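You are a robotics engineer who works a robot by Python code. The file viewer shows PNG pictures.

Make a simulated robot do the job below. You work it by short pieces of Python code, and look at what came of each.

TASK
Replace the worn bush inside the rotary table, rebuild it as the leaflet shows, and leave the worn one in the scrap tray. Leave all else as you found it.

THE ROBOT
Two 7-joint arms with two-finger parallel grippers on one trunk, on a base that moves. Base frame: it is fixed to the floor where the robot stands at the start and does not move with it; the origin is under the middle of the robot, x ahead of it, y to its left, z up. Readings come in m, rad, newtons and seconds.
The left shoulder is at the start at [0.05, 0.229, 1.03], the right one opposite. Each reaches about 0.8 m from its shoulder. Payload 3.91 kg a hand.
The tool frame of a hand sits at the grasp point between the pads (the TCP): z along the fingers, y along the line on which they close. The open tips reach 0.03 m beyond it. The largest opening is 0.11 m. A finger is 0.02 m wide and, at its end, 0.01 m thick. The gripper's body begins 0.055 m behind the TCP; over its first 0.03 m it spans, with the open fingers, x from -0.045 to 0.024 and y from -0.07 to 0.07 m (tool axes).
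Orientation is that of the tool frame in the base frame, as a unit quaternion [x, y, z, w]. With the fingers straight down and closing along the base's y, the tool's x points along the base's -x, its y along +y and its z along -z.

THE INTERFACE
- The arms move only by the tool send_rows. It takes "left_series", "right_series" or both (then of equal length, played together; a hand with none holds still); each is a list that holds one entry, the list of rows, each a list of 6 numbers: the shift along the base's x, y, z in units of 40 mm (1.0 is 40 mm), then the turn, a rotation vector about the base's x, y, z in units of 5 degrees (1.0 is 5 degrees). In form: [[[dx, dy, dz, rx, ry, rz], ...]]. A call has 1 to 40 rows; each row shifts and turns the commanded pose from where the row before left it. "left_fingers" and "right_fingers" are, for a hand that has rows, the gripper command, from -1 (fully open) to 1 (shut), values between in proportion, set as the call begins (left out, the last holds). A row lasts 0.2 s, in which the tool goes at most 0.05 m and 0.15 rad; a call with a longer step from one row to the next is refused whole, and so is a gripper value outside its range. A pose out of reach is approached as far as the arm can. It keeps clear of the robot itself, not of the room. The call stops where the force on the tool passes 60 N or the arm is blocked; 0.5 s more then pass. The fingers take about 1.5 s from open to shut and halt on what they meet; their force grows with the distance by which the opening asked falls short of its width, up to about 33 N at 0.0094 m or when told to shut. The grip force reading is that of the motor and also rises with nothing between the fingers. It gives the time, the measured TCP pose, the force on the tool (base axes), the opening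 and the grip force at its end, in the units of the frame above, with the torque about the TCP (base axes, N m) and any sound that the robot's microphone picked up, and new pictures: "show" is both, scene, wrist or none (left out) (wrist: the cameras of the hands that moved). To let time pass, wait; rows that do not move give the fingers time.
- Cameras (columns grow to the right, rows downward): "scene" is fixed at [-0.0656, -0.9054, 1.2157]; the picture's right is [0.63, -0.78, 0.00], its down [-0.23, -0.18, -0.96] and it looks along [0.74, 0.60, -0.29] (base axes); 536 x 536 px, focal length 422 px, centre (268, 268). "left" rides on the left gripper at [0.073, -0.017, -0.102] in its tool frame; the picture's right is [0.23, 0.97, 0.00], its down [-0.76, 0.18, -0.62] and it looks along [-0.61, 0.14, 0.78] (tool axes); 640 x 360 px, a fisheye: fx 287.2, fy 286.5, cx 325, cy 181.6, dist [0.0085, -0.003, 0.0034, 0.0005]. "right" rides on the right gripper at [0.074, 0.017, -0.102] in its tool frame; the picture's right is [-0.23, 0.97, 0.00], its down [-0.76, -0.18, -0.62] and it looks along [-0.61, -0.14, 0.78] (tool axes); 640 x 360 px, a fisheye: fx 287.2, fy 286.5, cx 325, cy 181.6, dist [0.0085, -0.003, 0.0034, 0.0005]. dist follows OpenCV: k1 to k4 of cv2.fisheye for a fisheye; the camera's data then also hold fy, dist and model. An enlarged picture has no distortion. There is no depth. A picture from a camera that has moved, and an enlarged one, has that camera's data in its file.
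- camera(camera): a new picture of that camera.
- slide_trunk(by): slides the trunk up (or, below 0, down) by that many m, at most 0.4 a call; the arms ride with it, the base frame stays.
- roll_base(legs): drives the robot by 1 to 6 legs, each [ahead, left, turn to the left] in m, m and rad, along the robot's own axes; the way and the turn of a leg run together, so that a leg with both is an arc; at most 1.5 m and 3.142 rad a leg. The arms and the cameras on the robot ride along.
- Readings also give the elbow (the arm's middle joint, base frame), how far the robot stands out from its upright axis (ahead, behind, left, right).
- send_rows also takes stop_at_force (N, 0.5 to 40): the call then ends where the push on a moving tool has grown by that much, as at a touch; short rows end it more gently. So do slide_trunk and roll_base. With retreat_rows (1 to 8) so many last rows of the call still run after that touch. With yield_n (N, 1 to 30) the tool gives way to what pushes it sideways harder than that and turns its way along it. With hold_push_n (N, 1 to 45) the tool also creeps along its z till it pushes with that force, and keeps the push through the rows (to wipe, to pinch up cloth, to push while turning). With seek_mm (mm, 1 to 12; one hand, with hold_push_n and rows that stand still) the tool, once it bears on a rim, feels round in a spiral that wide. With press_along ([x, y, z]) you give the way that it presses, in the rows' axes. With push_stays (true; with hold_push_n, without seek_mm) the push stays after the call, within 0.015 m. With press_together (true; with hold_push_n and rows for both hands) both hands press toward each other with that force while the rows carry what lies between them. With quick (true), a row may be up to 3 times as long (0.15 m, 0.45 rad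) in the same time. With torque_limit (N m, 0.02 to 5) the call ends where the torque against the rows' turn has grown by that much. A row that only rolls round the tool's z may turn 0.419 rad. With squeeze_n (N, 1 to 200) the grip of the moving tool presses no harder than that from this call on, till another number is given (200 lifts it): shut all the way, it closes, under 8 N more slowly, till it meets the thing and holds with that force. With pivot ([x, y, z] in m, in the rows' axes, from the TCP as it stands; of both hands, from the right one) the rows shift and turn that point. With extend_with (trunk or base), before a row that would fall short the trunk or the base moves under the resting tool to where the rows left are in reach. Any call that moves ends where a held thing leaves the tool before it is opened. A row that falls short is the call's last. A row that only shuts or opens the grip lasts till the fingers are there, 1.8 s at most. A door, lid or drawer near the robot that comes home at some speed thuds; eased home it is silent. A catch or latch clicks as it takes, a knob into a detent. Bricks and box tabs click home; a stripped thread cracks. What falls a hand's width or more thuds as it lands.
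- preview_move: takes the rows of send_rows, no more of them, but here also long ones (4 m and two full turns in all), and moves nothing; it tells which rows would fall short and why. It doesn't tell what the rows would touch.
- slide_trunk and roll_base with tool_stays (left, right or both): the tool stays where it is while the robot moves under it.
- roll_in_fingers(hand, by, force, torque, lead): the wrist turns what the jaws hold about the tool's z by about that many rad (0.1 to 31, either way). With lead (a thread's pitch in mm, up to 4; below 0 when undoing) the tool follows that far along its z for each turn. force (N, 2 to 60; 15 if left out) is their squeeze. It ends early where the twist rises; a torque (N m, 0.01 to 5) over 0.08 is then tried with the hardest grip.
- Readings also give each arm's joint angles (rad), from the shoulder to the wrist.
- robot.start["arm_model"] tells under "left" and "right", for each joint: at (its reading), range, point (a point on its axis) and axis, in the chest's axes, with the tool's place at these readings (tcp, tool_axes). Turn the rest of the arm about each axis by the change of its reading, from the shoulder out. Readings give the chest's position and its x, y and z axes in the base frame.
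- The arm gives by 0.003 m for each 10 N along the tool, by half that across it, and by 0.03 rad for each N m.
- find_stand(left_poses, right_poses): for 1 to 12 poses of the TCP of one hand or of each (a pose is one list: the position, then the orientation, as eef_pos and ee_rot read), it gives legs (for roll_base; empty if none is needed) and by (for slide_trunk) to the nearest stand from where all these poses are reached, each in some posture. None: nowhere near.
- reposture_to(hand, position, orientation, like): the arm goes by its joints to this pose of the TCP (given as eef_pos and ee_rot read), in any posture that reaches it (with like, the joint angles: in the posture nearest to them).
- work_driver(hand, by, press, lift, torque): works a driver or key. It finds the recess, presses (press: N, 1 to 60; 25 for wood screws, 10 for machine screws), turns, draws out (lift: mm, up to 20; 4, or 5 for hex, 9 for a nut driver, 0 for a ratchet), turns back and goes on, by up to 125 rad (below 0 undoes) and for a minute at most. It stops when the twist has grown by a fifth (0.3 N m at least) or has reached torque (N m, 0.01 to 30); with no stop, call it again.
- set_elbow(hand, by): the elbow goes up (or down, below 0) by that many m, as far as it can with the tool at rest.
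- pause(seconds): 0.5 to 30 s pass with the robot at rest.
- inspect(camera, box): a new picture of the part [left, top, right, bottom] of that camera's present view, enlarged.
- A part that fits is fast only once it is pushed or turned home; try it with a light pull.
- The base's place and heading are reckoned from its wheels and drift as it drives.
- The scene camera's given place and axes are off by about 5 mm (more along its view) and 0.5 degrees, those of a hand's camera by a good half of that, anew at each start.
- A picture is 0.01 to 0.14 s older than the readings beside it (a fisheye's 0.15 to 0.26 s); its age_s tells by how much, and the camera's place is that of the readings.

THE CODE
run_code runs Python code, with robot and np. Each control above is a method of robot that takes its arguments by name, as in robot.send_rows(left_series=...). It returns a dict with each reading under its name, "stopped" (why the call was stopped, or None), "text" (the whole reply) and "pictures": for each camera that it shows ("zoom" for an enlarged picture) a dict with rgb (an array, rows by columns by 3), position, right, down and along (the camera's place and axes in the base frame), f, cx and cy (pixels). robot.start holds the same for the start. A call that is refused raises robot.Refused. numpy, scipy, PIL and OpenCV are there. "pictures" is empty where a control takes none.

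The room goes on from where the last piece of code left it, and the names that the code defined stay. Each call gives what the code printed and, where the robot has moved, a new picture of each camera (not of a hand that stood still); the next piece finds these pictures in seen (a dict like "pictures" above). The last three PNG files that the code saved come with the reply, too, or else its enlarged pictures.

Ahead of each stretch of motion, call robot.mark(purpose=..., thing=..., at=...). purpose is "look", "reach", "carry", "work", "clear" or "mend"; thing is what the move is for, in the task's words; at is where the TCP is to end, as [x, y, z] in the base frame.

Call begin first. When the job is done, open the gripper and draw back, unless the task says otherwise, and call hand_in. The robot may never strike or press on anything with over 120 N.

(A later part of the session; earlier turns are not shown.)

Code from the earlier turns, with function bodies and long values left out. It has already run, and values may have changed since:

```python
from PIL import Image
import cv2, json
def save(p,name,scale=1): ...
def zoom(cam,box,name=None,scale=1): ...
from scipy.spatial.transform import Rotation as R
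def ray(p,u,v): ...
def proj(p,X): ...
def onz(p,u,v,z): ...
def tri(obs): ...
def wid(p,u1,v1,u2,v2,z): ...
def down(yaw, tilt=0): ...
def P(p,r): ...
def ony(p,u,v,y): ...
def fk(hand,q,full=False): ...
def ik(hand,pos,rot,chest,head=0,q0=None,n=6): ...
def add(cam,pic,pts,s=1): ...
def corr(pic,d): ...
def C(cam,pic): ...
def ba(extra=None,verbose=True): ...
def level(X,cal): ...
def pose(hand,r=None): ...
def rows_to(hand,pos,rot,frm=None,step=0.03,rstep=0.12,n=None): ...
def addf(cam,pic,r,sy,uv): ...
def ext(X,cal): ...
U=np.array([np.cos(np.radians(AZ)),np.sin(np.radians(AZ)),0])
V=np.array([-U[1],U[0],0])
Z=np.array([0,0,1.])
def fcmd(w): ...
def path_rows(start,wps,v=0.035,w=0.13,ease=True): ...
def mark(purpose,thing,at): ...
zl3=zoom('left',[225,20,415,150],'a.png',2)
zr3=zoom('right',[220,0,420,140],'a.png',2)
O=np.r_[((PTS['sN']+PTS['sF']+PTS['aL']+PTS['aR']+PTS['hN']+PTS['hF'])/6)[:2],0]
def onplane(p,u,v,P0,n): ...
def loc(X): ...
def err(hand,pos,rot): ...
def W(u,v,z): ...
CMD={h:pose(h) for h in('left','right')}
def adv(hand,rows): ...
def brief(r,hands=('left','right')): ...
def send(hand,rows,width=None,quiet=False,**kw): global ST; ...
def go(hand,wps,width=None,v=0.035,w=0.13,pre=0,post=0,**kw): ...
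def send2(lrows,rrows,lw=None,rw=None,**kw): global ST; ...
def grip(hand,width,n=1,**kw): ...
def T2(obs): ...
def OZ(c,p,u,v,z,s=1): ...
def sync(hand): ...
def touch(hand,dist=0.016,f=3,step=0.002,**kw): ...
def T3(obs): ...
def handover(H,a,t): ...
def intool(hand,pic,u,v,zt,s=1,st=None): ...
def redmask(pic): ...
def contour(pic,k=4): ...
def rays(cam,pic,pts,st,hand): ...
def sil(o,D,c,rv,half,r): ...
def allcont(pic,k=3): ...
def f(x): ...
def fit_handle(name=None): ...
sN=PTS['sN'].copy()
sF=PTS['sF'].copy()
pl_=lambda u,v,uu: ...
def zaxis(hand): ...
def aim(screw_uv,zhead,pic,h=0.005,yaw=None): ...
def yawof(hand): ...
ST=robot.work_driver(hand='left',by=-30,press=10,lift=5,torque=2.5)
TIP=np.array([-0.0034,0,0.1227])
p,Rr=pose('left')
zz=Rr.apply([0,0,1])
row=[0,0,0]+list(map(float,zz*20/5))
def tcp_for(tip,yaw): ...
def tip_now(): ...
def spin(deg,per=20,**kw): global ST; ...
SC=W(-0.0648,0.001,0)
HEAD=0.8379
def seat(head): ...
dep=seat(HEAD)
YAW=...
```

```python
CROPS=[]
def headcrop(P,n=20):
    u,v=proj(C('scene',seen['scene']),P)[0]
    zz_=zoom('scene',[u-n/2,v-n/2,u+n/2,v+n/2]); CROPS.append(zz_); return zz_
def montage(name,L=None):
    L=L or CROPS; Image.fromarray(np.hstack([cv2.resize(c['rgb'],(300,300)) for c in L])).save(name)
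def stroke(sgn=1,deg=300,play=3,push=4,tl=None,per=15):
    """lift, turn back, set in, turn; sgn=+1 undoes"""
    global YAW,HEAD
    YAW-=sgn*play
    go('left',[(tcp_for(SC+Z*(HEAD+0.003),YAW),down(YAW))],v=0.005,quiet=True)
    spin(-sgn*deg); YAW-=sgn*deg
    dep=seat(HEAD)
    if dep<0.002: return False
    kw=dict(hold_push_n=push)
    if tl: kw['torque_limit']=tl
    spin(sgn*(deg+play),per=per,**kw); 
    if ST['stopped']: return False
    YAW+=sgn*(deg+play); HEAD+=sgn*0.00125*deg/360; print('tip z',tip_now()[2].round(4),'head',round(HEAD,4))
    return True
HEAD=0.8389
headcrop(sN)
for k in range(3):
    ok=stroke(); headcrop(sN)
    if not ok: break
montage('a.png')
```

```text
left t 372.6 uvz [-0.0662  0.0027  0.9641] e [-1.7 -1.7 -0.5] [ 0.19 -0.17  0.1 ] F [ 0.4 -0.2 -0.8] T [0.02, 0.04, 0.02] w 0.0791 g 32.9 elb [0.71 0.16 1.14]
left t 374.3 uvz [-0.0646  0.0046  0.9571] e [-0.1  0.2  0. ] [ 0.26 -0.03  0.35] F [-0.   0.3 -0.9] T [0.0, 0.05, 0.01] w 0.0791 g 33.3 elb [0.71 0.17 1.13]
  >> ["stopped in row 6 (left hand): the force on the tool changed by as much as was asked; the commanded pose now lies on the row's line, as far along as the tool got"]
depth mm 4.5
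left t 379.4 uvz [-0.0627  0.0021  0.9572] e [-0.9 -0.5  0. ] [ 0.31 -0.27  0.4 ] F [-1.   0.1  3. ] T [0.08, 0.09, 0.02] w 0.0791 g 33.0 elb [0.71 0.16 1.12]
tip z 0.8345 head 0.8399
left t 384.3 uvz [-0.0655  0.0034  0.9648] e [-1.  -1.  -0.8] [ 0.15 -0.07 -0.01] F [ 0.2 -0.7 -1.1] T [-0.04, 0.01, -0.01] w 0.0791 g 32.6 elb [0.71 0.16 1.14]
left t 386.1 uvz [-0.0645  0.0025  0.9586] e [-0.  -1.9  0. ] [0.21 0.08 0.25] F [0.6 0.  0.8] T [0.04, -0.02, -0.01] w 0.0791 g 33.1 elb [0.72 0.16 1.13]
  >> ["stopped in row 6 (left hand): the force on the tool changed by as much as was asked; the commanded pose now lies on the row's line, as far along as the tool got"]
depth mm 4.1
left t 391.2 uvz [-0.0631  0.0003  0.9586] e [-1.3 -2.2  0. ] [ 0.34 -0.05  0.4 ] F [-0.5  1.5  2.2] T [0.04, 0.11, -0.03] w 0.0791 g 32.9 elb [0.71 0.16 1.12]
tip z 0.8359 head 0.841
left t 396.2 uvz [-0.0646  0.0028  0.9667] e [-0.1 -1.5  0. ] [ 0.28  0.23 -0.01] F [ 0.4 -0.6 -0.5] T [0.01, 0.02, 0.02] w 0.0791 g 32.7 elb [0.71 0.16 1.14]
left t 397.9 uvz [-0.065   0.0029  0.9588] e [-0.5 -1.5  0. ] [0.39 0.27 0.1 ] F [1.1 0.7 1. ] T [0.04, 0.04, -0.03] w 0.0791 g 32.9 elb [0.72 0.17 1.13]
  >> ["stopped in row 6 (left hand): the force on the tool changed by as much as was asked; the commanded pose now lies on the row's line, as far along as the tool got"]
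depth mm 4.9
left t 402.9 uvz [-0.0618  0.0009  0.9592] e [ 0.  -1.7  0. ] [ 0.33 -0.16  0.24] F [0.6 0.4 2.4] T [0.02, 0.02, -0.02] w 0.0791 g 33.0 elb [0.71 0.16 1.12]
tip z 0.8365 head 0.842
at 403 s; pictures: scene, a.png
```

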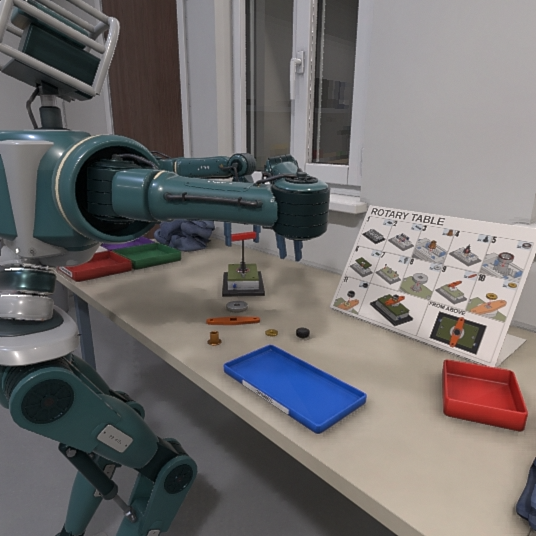

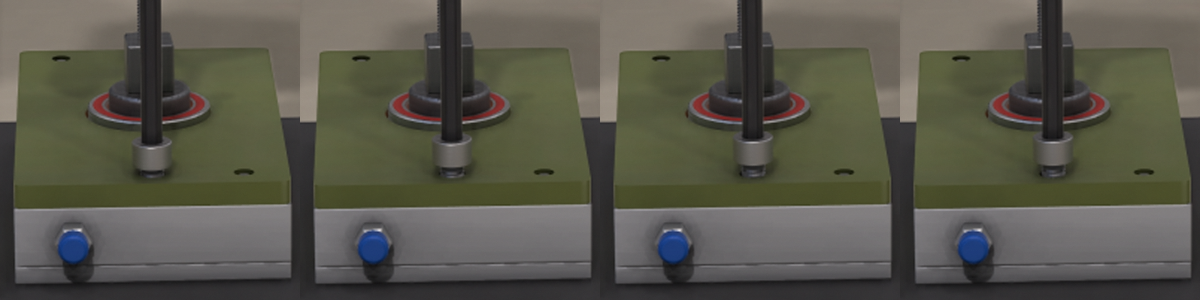

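```python
def headz(c,P,uu):
    sc=C('scene',c); u,v=proj(sc,P)[0]; g=c['rgb'].astype(float)
    col=g[:,int(u)-6:int(u)+7,2].mean(1); col=cv2.GaussianBlur(col[:,None],(1,5),0)[:,0]
    d=np.diff(col); lo,hi=int(v)-25,int(v)+50; i=lo+np.argmin(d[lo:hi]); 
    a,b,c_=d[i-1:i+2]; vv=i+1+0.5*(a-c_)/(a-2*b+c_)
    return onplane(sc,u,vv,O+U*(uu-0.0064),U)[2]
print([round(headz(c,sN,-0.0654)-0.8286,4) for c in CROPS])
def montage(name,L,P,w=60):
    out=[]
    for c in L:
        u,v=proj(C('scene',c),P)[0].astype(int); out.append(cv2.resize(c['rgb'][v-w:v+w,u-w//2-10:u+w//2+10],None,fx=3.5,fy=3.5,interpolation=cv2.INTER_CUBIC))
    Image.fromarray(np.hstack(out)).save(name)
montage('a.png',CROPS,sN)
```

```text
[np.float64(0.0103), np.float64(0.0042), np.float64(0.0123), np.float64(0.0048)]
at 403 s; pictures: a.png
```

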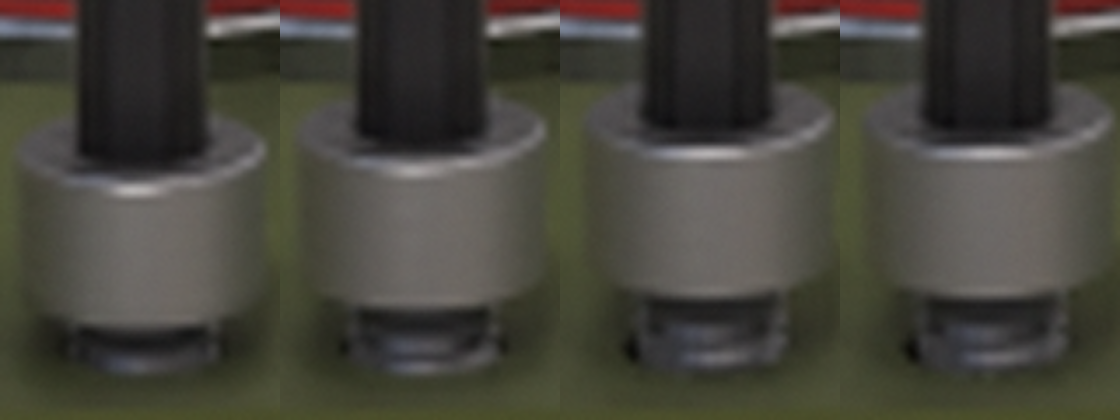

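```python
YAW-=3
mark('reach','far screw of the rotary table',tcp_for(W(0.066,0.001,0.842),-25))
go('left',[(tcp_for(SC+Z*0.848,YAW),down(YAW))],v=0.005)
SCN=SC.copy()
SC=W(0.066,0.001,0); HEAD=0.8361
# travel with the turn on the way
wps=[(tcp_for(SCN+Z*0.885,200),down(200)),(tcp_for(W(0,0.001,0.895),110),down(110)),(tcp_for(SC+Z*0.885,20),down(20)),(tcp_for(SC+Z*0.846,-25),down(-25))]
rows=path_rows(CMD['left'],wps,v=0.02,w=0.145); print(len(rows),robot.preview_move(left_series=[rows])['text'])
send('left',rows); YAW=-25
zaxis('left'); print(loc(tip_now()))
zb=zoom('scene',[220,245,266,291],'b.png',1.5)
zc=zoom('left',[280,40,360,120],'c.png',1.5)
```

```text
left t 404.2 uvz [-0.063   0.0004  0.9701] e [-1.3 -2.  -0.6] [ 0.34 -0.05  0.03] F [-0.4  0.5  0.1] T [-0.01, -0.01, -0.04] w 0.0791 g 32.9 elb [0.71 0.16 1.13]
35 every row is in reach
left t 411.6 uvz [0.0645 0.0039 0.9668] e [-0.2 -0.3 -1.9] [ 0.38  0.26 -0.18] F [ 1.1  0.2 -0.6] T [0.0, 0.02, 0.01] w 0.0791 g 33.0 elb [0.72 0.21 1.13]
left lean u,v deg [-0.26  0.38] yaw -25.2 q [1.566, 0.281, -1.475, 1.107, -1.613, 1.658, -2.601]
[0.0652 0.0015 0.8441]
at 412 s; pictures: scene, left, b.png, c.png
```

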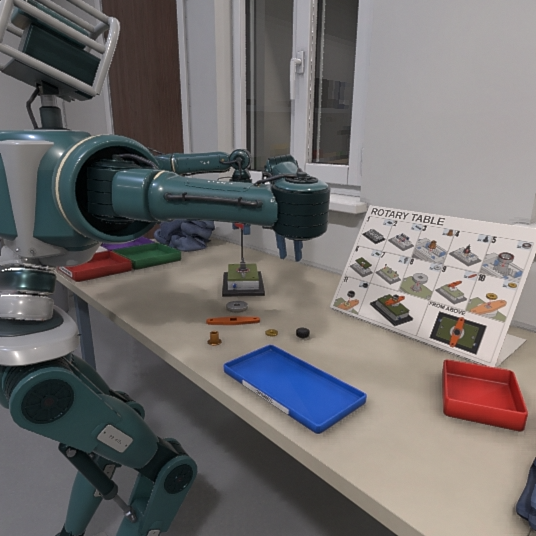

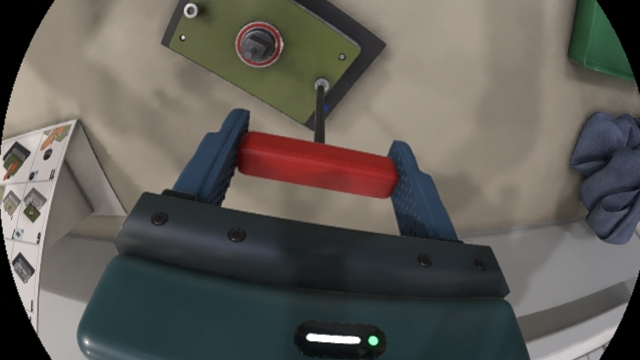

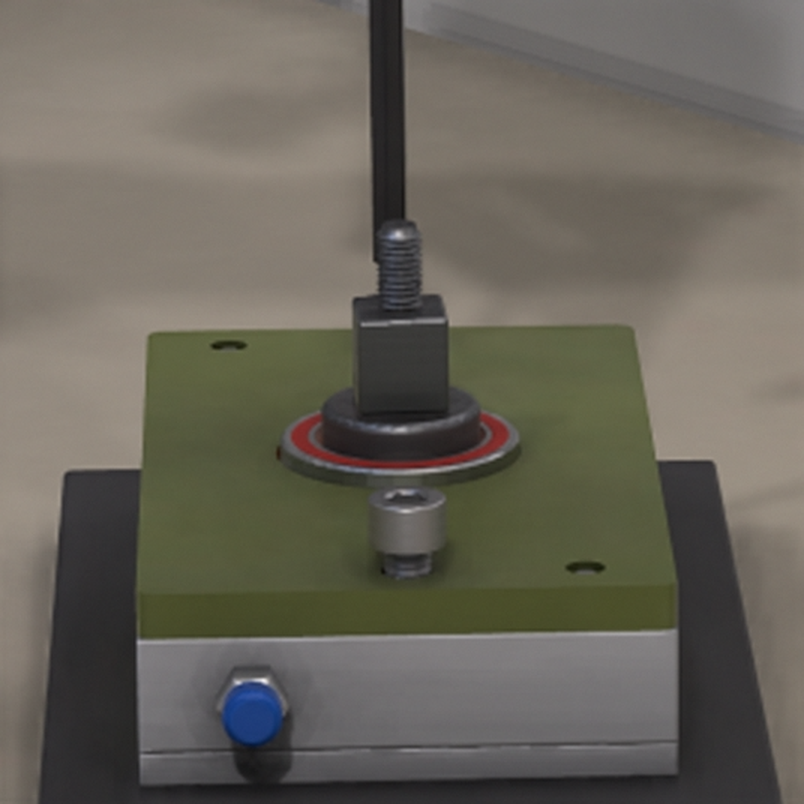

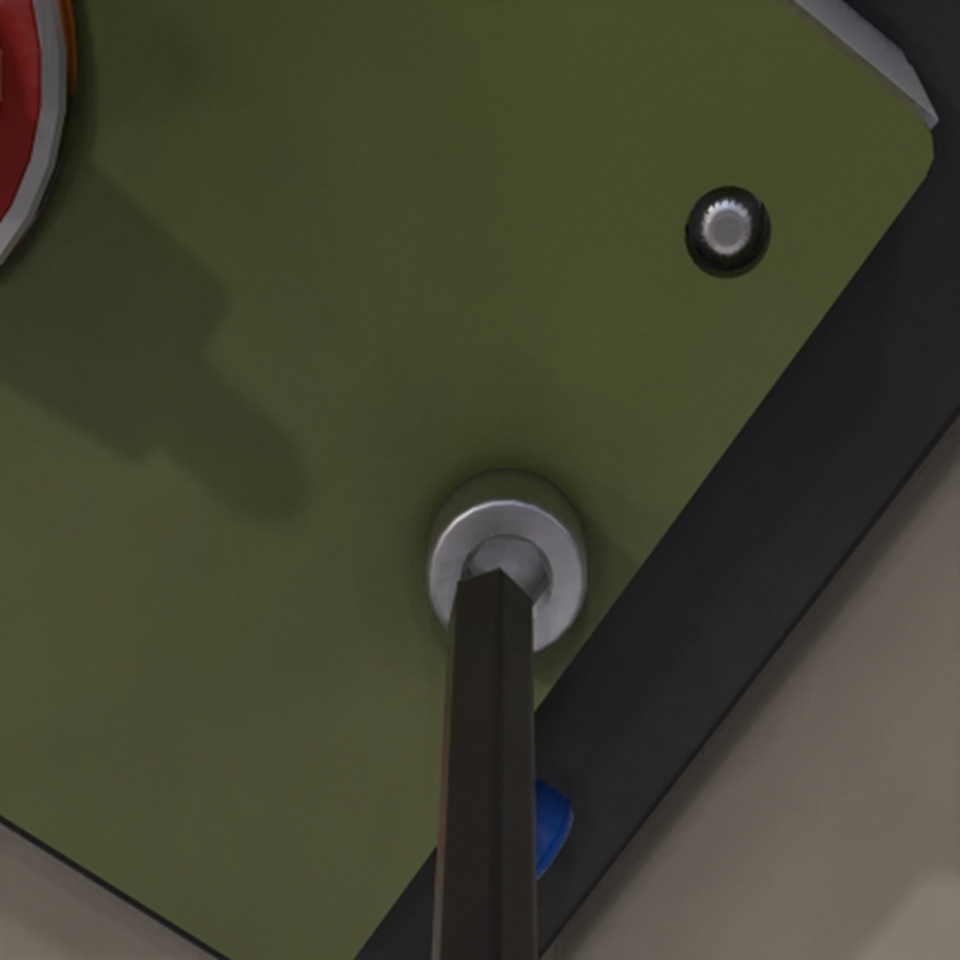

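```python
def topview(cam,pic,P,half=0.008,n=400):
    g=np.linspace(-half,half,n); uu,vv=np.meshgrid(g,-g)
    X=P+uu.reshape(-1,1)*U+vv.reshape(-1,1)*V
    uv=proj(C(cam,pic),X).astype(np.float32)-0.5
    return cv2.remap(pic['rgb'],uv[:,0].reshape(n,n),uv[:,1].reshape(n,n),cv2.INTER_CUBIC)
Image.fromarray(np.hstack([topview('right',zr3,sF),topview('left',zl3,sF),topview('right',zr3,sN)])).save('a.png')
d=aim((506,577),0.8361,zc,h=0.003)
```

```text
shift uvz [ 1.   0.1 -5. ]
at 412 s; pictures: a.png
```

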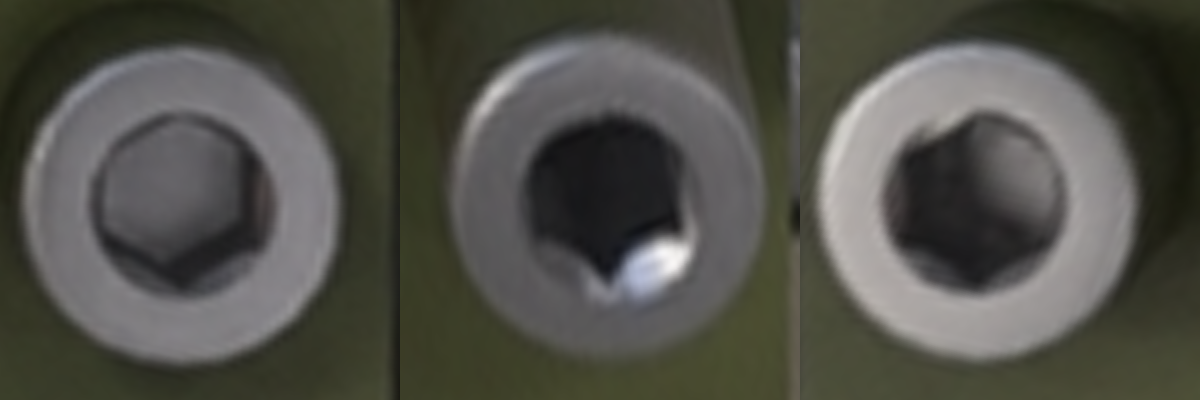

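```python
SC=np.r_[(tip_now()+d)[:2],0]; print(loc(SC))
YAW=13
mark('work','far screw of the rotary table',tcp_for(SC+Z*0.832,YAW))
go('left',[(tcp_for(SC+Z*(HEAD+0.003),YAW),down(YAW))],v=0.005)
dep=seat(HEAD)
if dep>0.002:
    spin(30,per=5,hold_push_n=8,torque_limit=2.5)
    if not ST['stopped']:
        YAW+=30
        spin(240,per=15,hold_push_n=4); YAW+=240; HEAD+=0.00094
zaxis('left'); print(loc(tip_now()))
zb=zoom('scene',[213,240,273,300],'b.png',1.5)
zc=zoom('right',[480,70,600,220],'c.png',1.5)
```

```text
[0.0662 0.0016 0.    ]
left t 413.7 uvz [0.0629 0.0021 0.9598] e [-0.3 -1.3 -2. ] [ 0.11  0.34 -0.03] F [ 0.  -0.4 -1.7] T [-0.01, 0.01, 0.0] w 0.0791 g 32.8 elb [0.71 0.2  1.13]
left t 415.0 uvz [0.0622 0.002  0.9578] e [-1.  -1.3  0. ] [ 0.18  0.44 -0.14] F [0.8 0.2 0.2] T [-0.06, -0.01, -0.03] w 0.0791 g 32.3 elb [0.71 0.2  1.13]
  >> ["stopped in row 4 (left hand): the force on the tool changed by as much as was asked; the commanded pose now lies on the row's line, as far along as the tool got"]
depth mm 1.0
left lean u,v deg [-0.44  0.18] yaw 12.9 q [1.548, 0.276, -1.471, 1.101, -1.625, 1.646, -1.937]
[0.0642 0.0007 0.8351]
at 415 s; pictures: scene, left, b.png, c.png
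```

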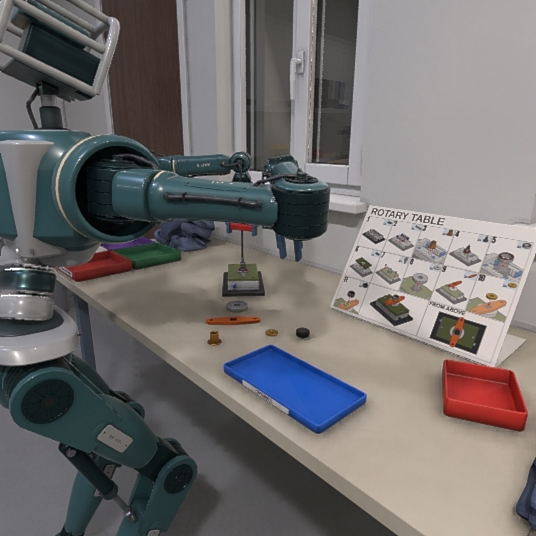

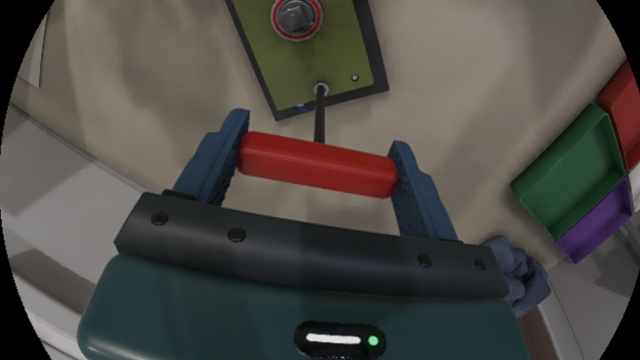

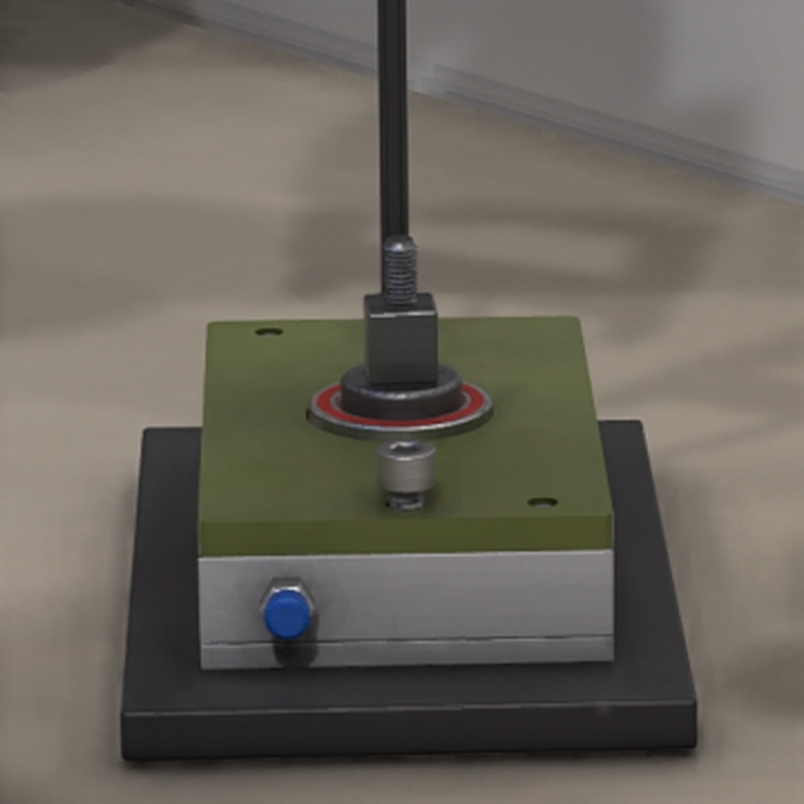

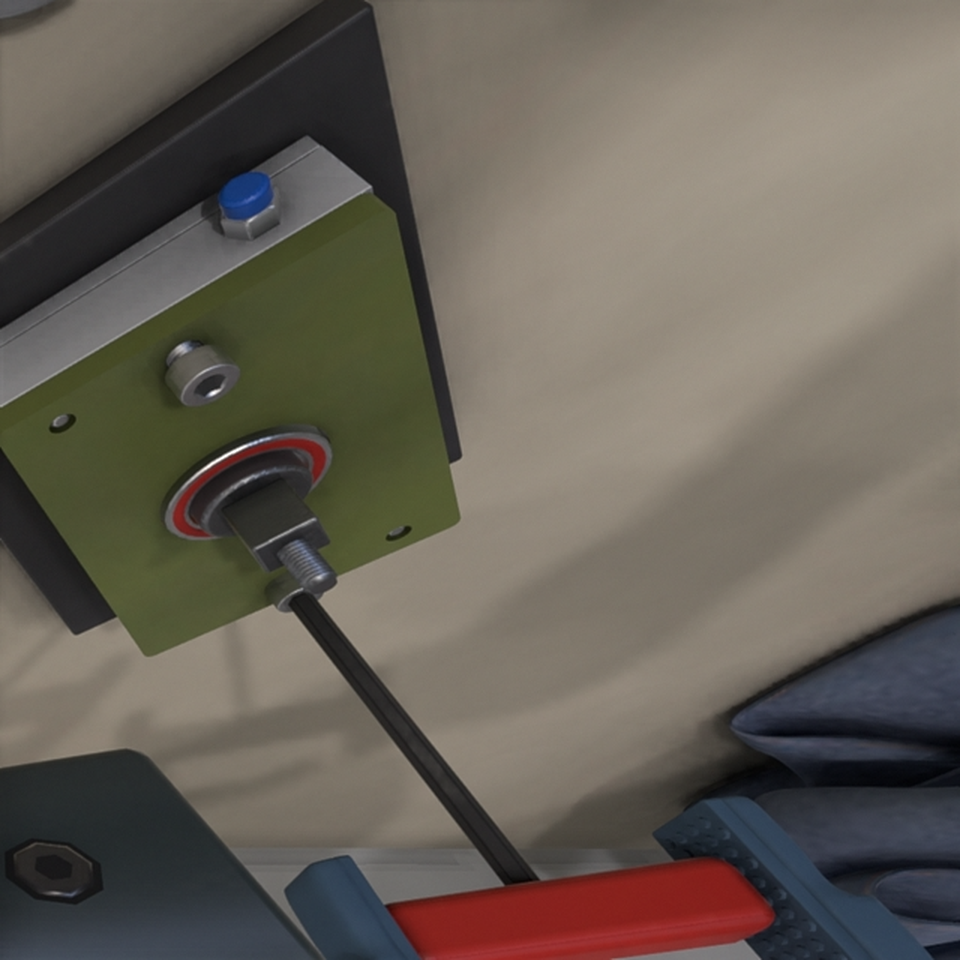

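```python
zc=zoom('left',[280,40,360,120],'c.png',1.5)
```

```text
at 415 s; pictures: c.png
```

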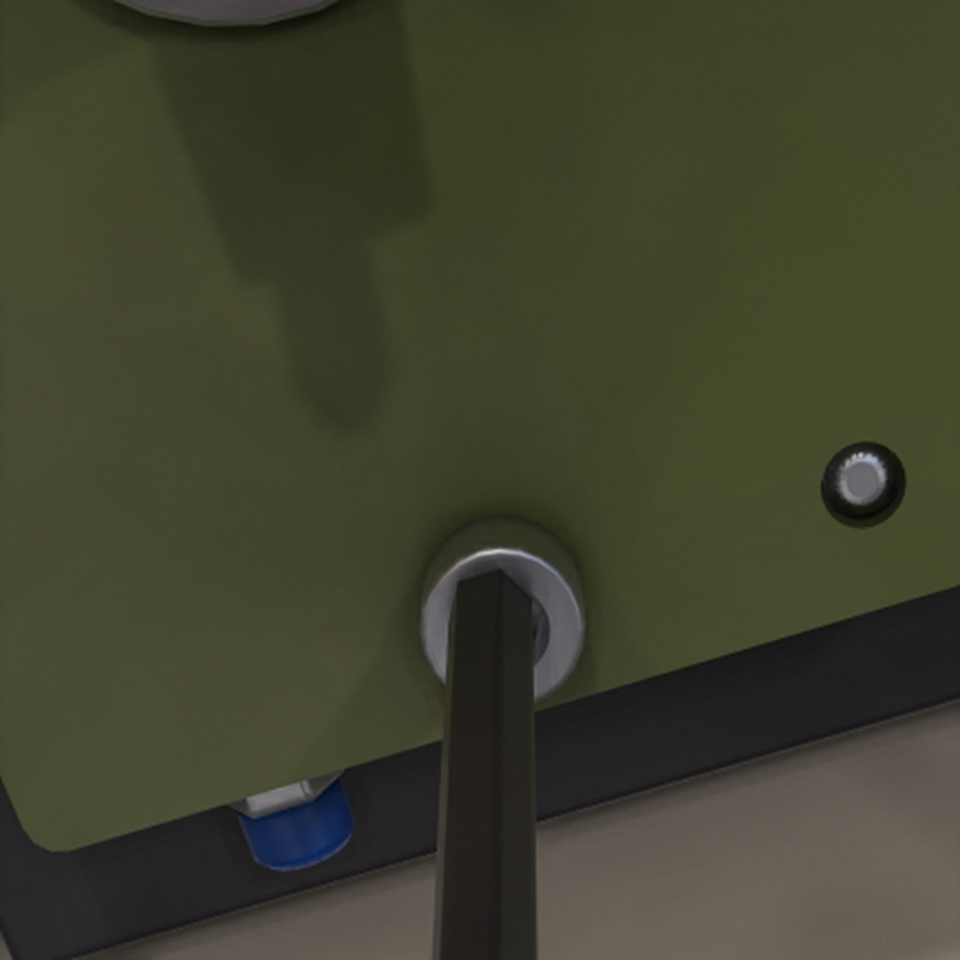

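```python
BIAS=np.zeros(3)
def centre(lift=0.0,tol=0.0005):
    e=SC-tip_now(); e[2]=0
    if np.linalg.norm(e)>tol or lift:
        c=CMD['left']; send('left',rows_to('left',c[0]+e+Z*lift,c[1],frm=c,n=1),quiet=True)
        CMD['left']=(c[0]+Z*lift,c[1])   # take the correction as a bias of the commanded pose
    return e
HEAD=0.8351
mark('mend','far screw of the rotary table',tcp_for(SC+Z*0.831,YAW))
print(centre(0.001)); print(loc(tip_now()))
dep=seat(HEAD)
if dep>0.002:
    mark('work','far screw of the rotary table',tcp_for(SC+Z*0.832,YAW))
    spin(30,per=5,hold_push_n=8,torque_limit=2.5)
    if not ST['stopped']:
        YAW+=30
        spin(240,per=15,hold_push_n=4); YAW+=240; HEAD+=0.00094
zaxis('left'); print(loc(tip_now()))
zb=zoom('scene',[213,240,273,300],'b.png',1.5)
zc=zoom('left',[280,40,360,120],'c.png',1.5)
```

```text
[0.0008 0.002  0.    ]
[0.067  0.0005 0.8369]
left t 417.2 uvz [0.0654 0.0024 0.9534] e [ 2.2 -0.9  0. ] [-0.16  0.55 -0.03] F [ 0.8 -0.5  0.4] T [-0.01, 0.0, 0.02] w 0.0791 g 33.1 elb [0.71 0.21 1.12]
  >> ["stopped in row 6 (left hand): the force on the tool changed by as much as was asked; the commanded pose now lies on the row's line, as far along as the tool got"]
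depth mm 4.4
left t 419.4 uvz [0.0634 0.0009 0.9541] e [ 0.6 -0.7  0. ] [-0.21  0.08 -0.29] F [0.8 0.7 7.7] T [0.09, 0.0, -0.01] w 0.0791 g 32.9 elb [0.71 0.2  1.13]
left t 423.4 uvz [0.0675 0.0036 0.9549] e [-0.4 -0.9  0. ] [ 0.08  0.24 -0.5 ] F [-2.2 -1.4  3.8] T [-0.15, -0.07, -0.01] w 0.0791 g 32.5 elb [0.71 0.2  1.11]
left lean u,v deg [-0.24  0.08] yaw -77.5 q [1.487, 0.281, -1.372, 1.107, -1.719, 1.691, 2.756]
[0.0653 0.0009 0.8322]
at 423 s; pictures: scene, left, b.png, c.png
```

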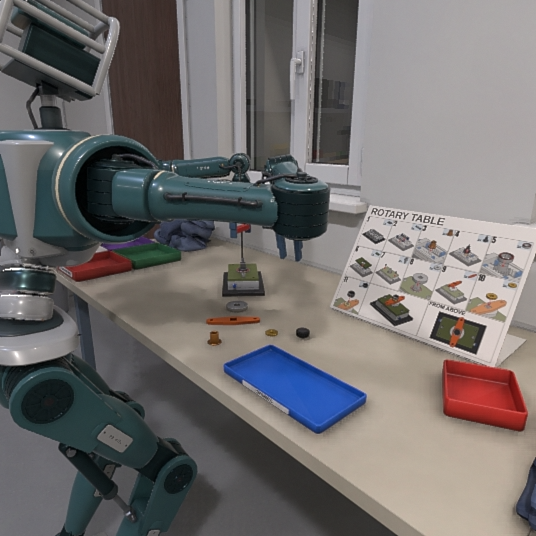

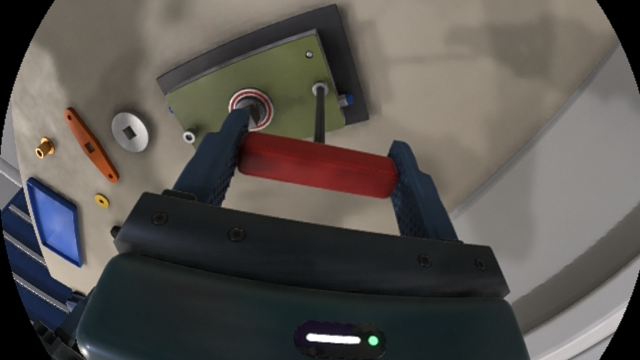

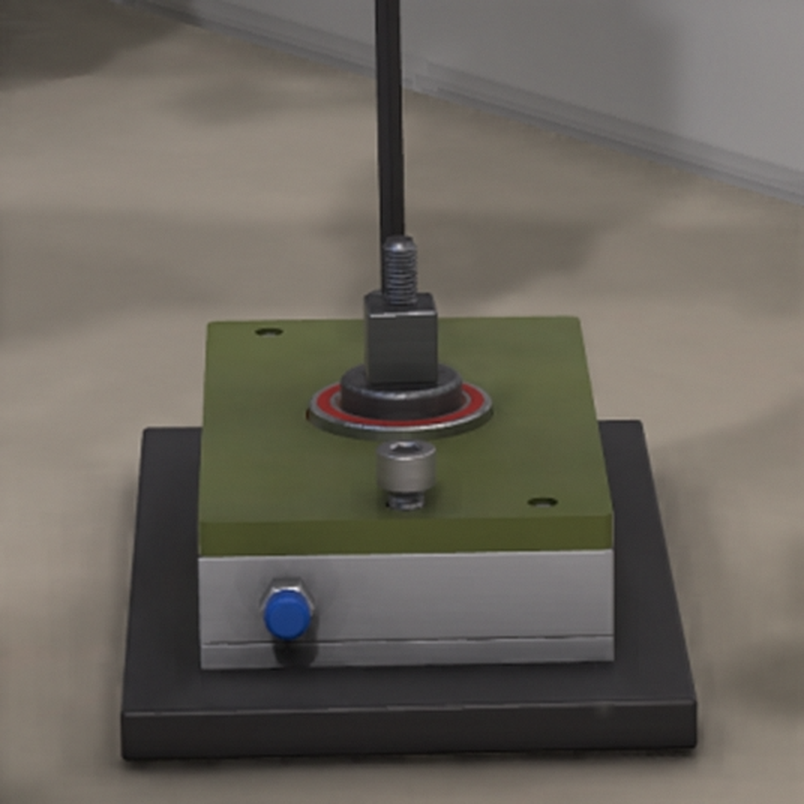

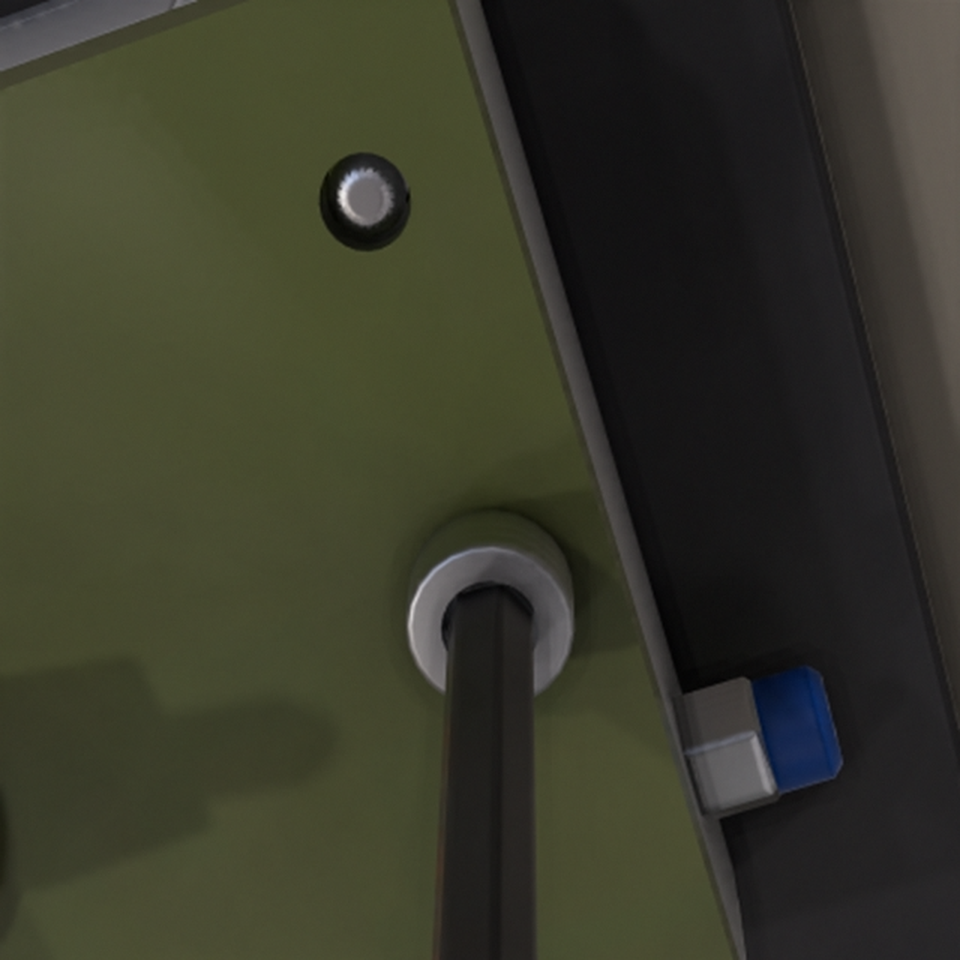

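```python
def stroke(sgn=1,deg=300,play=3,push=4,tl=None,per=15):
    global YAW,HEAD
    YAW-=sgn*play
    go('left',[(tcp_for(SC+Z*(HEAD+0.003),YAW),down(YAW))],v=0.005,quiet=True)
    spin(-sgn*deg); YAW-=sgn*deg
    e=SC-tip_now(); e[2]=0; print('aim err',(np.array([e@U,e@V])*1000).round(1))
    if np.linalg.norm(e)>0.0008:
        c=CMD['left']; send('left',rows_to('left',c[0]+0.6*e-Z*0.001,c[1],frm=c,n=1),quiet=True); CMD['left']=(c[0]-Z*0.001,c[1])
    dep=seat(HEAD)
    if dep<0.002: return False
    kw=dict(hold_push_n=push)
    if tl: kw['torque_limit']=tl
    spin(sgn*(deg+play),per=per,**kw); 
    if ST['stopped']: return False
    YAW+=sgn*(deg+play); HEAD+=sgn*0.00125*deg/360; print('tip',loc(tip_now()).round(4),'head',round(HEAD,4))
    return True
SC=W(0.066,0.001,0); CMD['left']=(CMD['left'][0]+U*0.0006+V*0.0002,CMD['left'][1])
CROPS=[]
def farcrop():
    zz_=zoom('right',[510,130,560,180]); CROPS.append(zz_)
farcrop()
for k in range(4):
    ok=stroke(); farcrop()
    if not ok: break
out=[]
for c in CROPS:
    u,v=proj(C('right',c),sF)[0].astype(int); out.append(cv2.resize(c['rgb'][v-70:v+70,u-60:u+60],None,fx=2.3,fy=2.3,interpolation=cv2.INTER_CUBIC))
Image.fromarray(np.hstack(out)).save('a.png')
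```

```text
left t 428.4 uvz [0.0643 0.0036 0.9585] e [-0.1 -0.4 -3.2] [0.18 0.14 0.19] F [-0.2  0.8 -0.4] T [0.01, 0.01, 0.01] w 0.0791 g 32.6 elb [0.71 0.21 1.13]
aim err [0.4 0. ]
left t 430.0 uvz [0.0648 0.0029 0.9545] e [ 0.3 -1.1  0. ] [ 0.25  0.05 -0.04] F [0.8 0.5 0.4] T [0.08, -0.03, 0.01] w 0.0791 g 32.4 elb [0.71 0.21 1.13]
  >> ["stopped in row 6 (left hand): the force on the tool changed by as much as was asked; the commanded pose now lies on the row's line, as far along as the tool got"]
depth mm 4.3
left t 435.0 uvz [0.0676 0.0024 0.9543] e [-0.1 -1.5  0. ] [ 0.39 -0.29  0.07] F [ 1.1 -0.1  4.8] T [0.06, -0.05, 0.06] w 0.0791 g 32.9 elb [0.71 0.2  1.12]
tip [0.0666 0.0003 0.8316] head 0.8371
left t 439.8 uvz [0.0655 0.0035 0.9615] e [ 1.  -0.5 -1.3] [ 0.16  0.55 -0.15] F [ 0.6  0.2 -0.5] T [0.05, 0.01, 0.01] w 0.0791 g 33.2 elb [0.71 0.2  1.13]
aim err [0.2 0.2]
left t 441.2 uvz [0.0632 0.0031 0.9608] e [-1.2 -0.9  0. ] [-0.09  0.5   0.3 ] F [ 0.7 -0.3  0.5] T [-0.01, 0.0, 0.02] w 0.0791 g 32.8 elb [0.71 0.21 1.13]
  >> ["stopped in row 4 (left hand): the force on the tool changed by as much as was asked; the commanded pose now lies on the row's line, as far along as the tool got"]
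depth mm -1.0
at 441 s; pictures: scene, left, a.png
```

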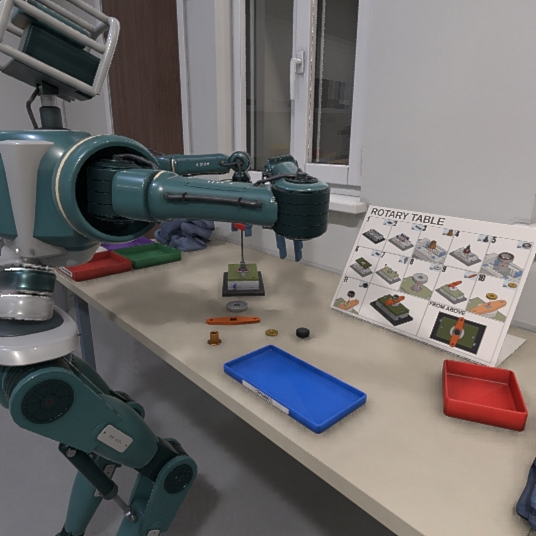

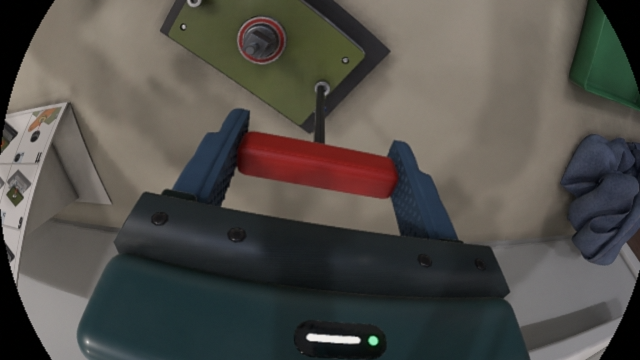

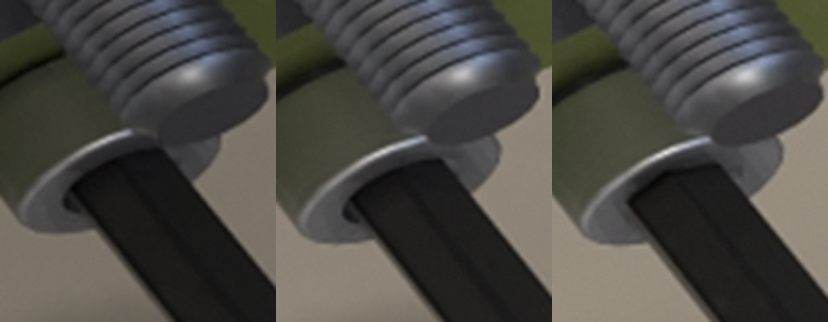

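```python
def slide_in(head,tries=3):
    for k in range(tries):
        e=SC-tip_now(); e[2]=0; c=CMD['left']
        rows=rows_to('left',c[0]+e,c[1],frm=c,n=3)+[[0.0]*6]*2
        send('left',rows,hold_push_n=3,quiet=True)
        CMD['left']=(np.r_[(c[0]+0.7*e)[:2],pose('left')[0][2]],c[1])
        dep=head-tip_now()[2]; print('slide',(np.array([e@U,e@V])*1000).round(1),'depth',round(dep*1000,1),loc(tip_now()).round(4))
        if dep>0.0025: break
    return dep
def turn_part(sgn,deg,play,push,tl,per):
    global YAW,HEAD
    kw=dict(hold_push_n=push)
    if tl: kw['torque_limit']=tl
    spin(sgn*(deg+play),per=per,**kw)
    if ST['stopped']: return False
    YAW+=sgn*(deg+play); HEAD+=sgn*0.00125*deg/360; print('tip',loc(tip_now()).round(4),'head',round(HEAD,4))
    return True
def stroke(sgn=1,deg=300,play=3,push=4,tl=None,per=15):
    global YAW,HEAD
    YAW-=sgn*play
    go('left',[(tcp_for(SC+Z*(HEAD+0.0035),YAW),down(YAW))],v=0.005,quiet=True)
    spin(-sgn*deg); YAW-=sgn*deg
    dep=seat(HEAD)
    if dep<0.0025: dep=slide_in(HEAD)
    if dep<0.0025: return False
    return turn_part(sgn,deg,play,push,tl,per)
dep=slide_in(HEAD)
if dep>0.0025:
    turn_part(1,300,3,4,None,15); farcrop()
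    for k in range(2):
        ok=stroke(); farcrop()
        if not ok: break
def farmont():
    out=[]
    for c in CROPS:
        u,v=proj(C('right',c),sF)[0].astype(int); out.append(cv2.resize(c['rgb'][v-70:v+70,u-50:u+50],None,fx=2.3,fy=2.3,interpolation=cv2.INTER_CUBIC))
    Image.fromarray(np.hstack(out)).save('a.png')
farmont()
```

```text
slide [2.3 1.1] depth 3.6 [0.0671 0.0009 0.8335]
left t 447.7 uvz [0.0687 0.0033 0.9554] e [-0.6 -1.4  0. ] [-0.03  0.23 -0.25] F [-3.5 -2.   3.7] T [-0.38, 0.09, -0.01] w 0.0791 g 33.4 elb [0.71 0.21 1.11]
tip [0.0665 0.0003 0.8327] head 0.8381
left t 452.8 uvz [0.0653 0.0039 0.9631] e [ 0.9 -0.1 -1.2] [ 0.37  0.28 -0.28] F [-0.4  0.5 -1.3] T [0.01, -0.01, -0.01] w 0.0791 g 32.7 elb [0.71 0.2  1.13]
left t 454.6 uvz [0.0661 0.0029 0.956 ] e [ 1.6 -1.1  0. ] [ 0.37  0.28 -0.04] F [0.6 0.  0.4] T [0.0, 0.0, 0.02] w 0.0791 g 32.2 elb [0.71 0.2  1.13]
  >> ["stopped in row 6 (left hand): the force on the tool changed by as much as was asked; the commanded pose now lies on the row's line, as far along as the tool got"]
depth mm 4.8
left t 459.6 uvz [0.0685 0.003  0.9578] e [ 0.8 -1.   0. ] [ 0.13 -0.1   0.24] F [-0.6 -0.2  3.9] T [0.0, 0.05, -0.02] w 0.0791 g 33.0 elb [0.71 0.21 1.12]
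tip [0.0671 0.0003 0.8351] head 0.8392
left t 464.5 uvz [0.064  0.0027 0.9635] e [-0.4 -1.4 -1.9] [ 0.11  0.23 -0.15] F [ 0.3  0.  -0.2] T [-0.01, 0.01, 0.01] w 0.0791 g 32.8 elb [0.71 0.2  1.13]
left t 466.2 uvz [0.0657 0.0041 0.9575] e [1.3 0.  0. ] [ 0.05  0.32 -0.04] F [-0.2  0.3  0.7] T [0.0, 0.01, 0.04] w 0.0791 g 33.0 elb [0.71 0.21 1.13]
  >> ["stopped in row 6 (left hand): the force on the tool changed by as much as was asked; the commanded pose now lies on the row's line, as far along as the tool got"]
depth mm 4.4
left t 471.2 uvz [0.0681 0.0029 0.9581] e [ 0.4 -1.1  0. ] [ 0.23  0.03 -0.09] F [-0.8 -0.1  3.8] T [0.0, 0.06, 0.01] w 0.0791 g 33.0 elb [0.71 0.2  1.12]
tip [0.0663 0.0004 0.8354] head 0.8402
at 471 s; pictures: scene, left, a.png
```

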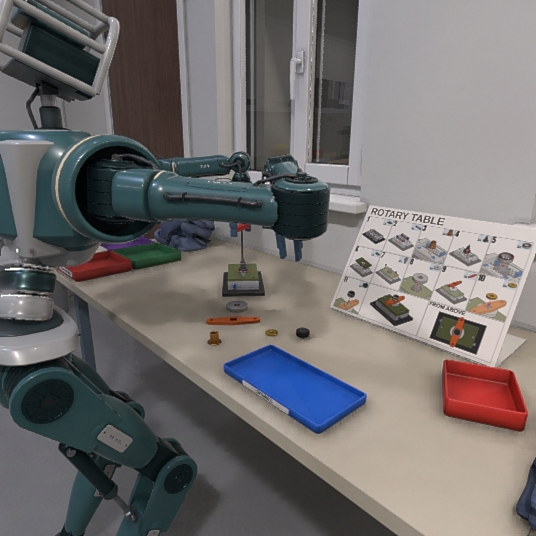

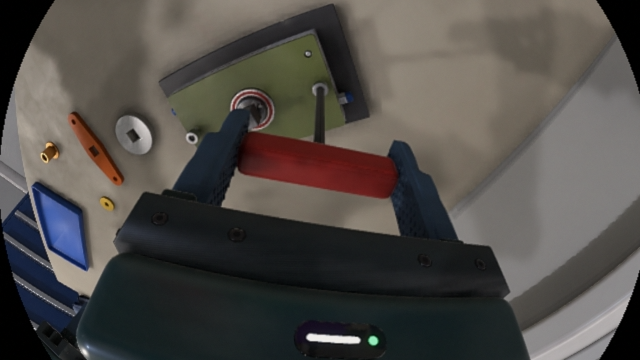

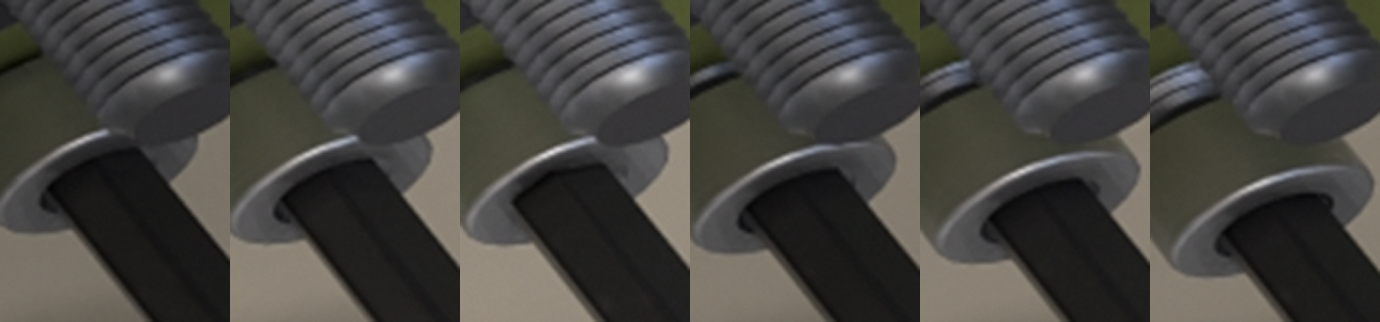

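```python
c=CROPS[0]; pc=C('right',c); a=proj(pc,sF)[0]; b=proj(pc,sF+Z*0.001)[0]; print('px/mm',b-a, 'U',proj(pc,sF+U*0.001)[0]-a,'V',proj(pc,sF+V*0.001)[0]-a)
u,v=a.astype(int)
g=[cv2.resize(cv2.cvtColor(c['rgb'],cv2.COLOR_RGB2GRAY)[v-70:v+70,u-70:u+70],None,fx=4,fy=4,interpolation=cv2.INTER_CUBIC).astype(np.float32) for c in CROPS]
tp=g[3][4*78:4*114,4*16:4*46]
for k in range(len(g)):
    m=cv2.matchTemplate(g[k],tp,cv2.TM_CCOEFF_NORMED); _,s,_,l=cv2.minMaxLoc(m); print(k,np.array(l)/4,round(s,2))
za=zoom('left',[230,20,370,160],'a.png',1.5)
zc=zoom('right',[480,70,600,220],'c.png',1.5)
```

```text
px/mm [3.3917 4.2674] U [1.0921 2.5362] V [ 6.8385 -2.9478]
0 [11.75 69.  ] 0.99
1 [12.25 73.75] 1.0
2 [16. 75.] 0.97
3 [16. 78.] 1.0
4 [19.75 82.25] 1.0
5 [21.5  88.25] 1.0
at 471 s; pictures: a.png, c.png
```

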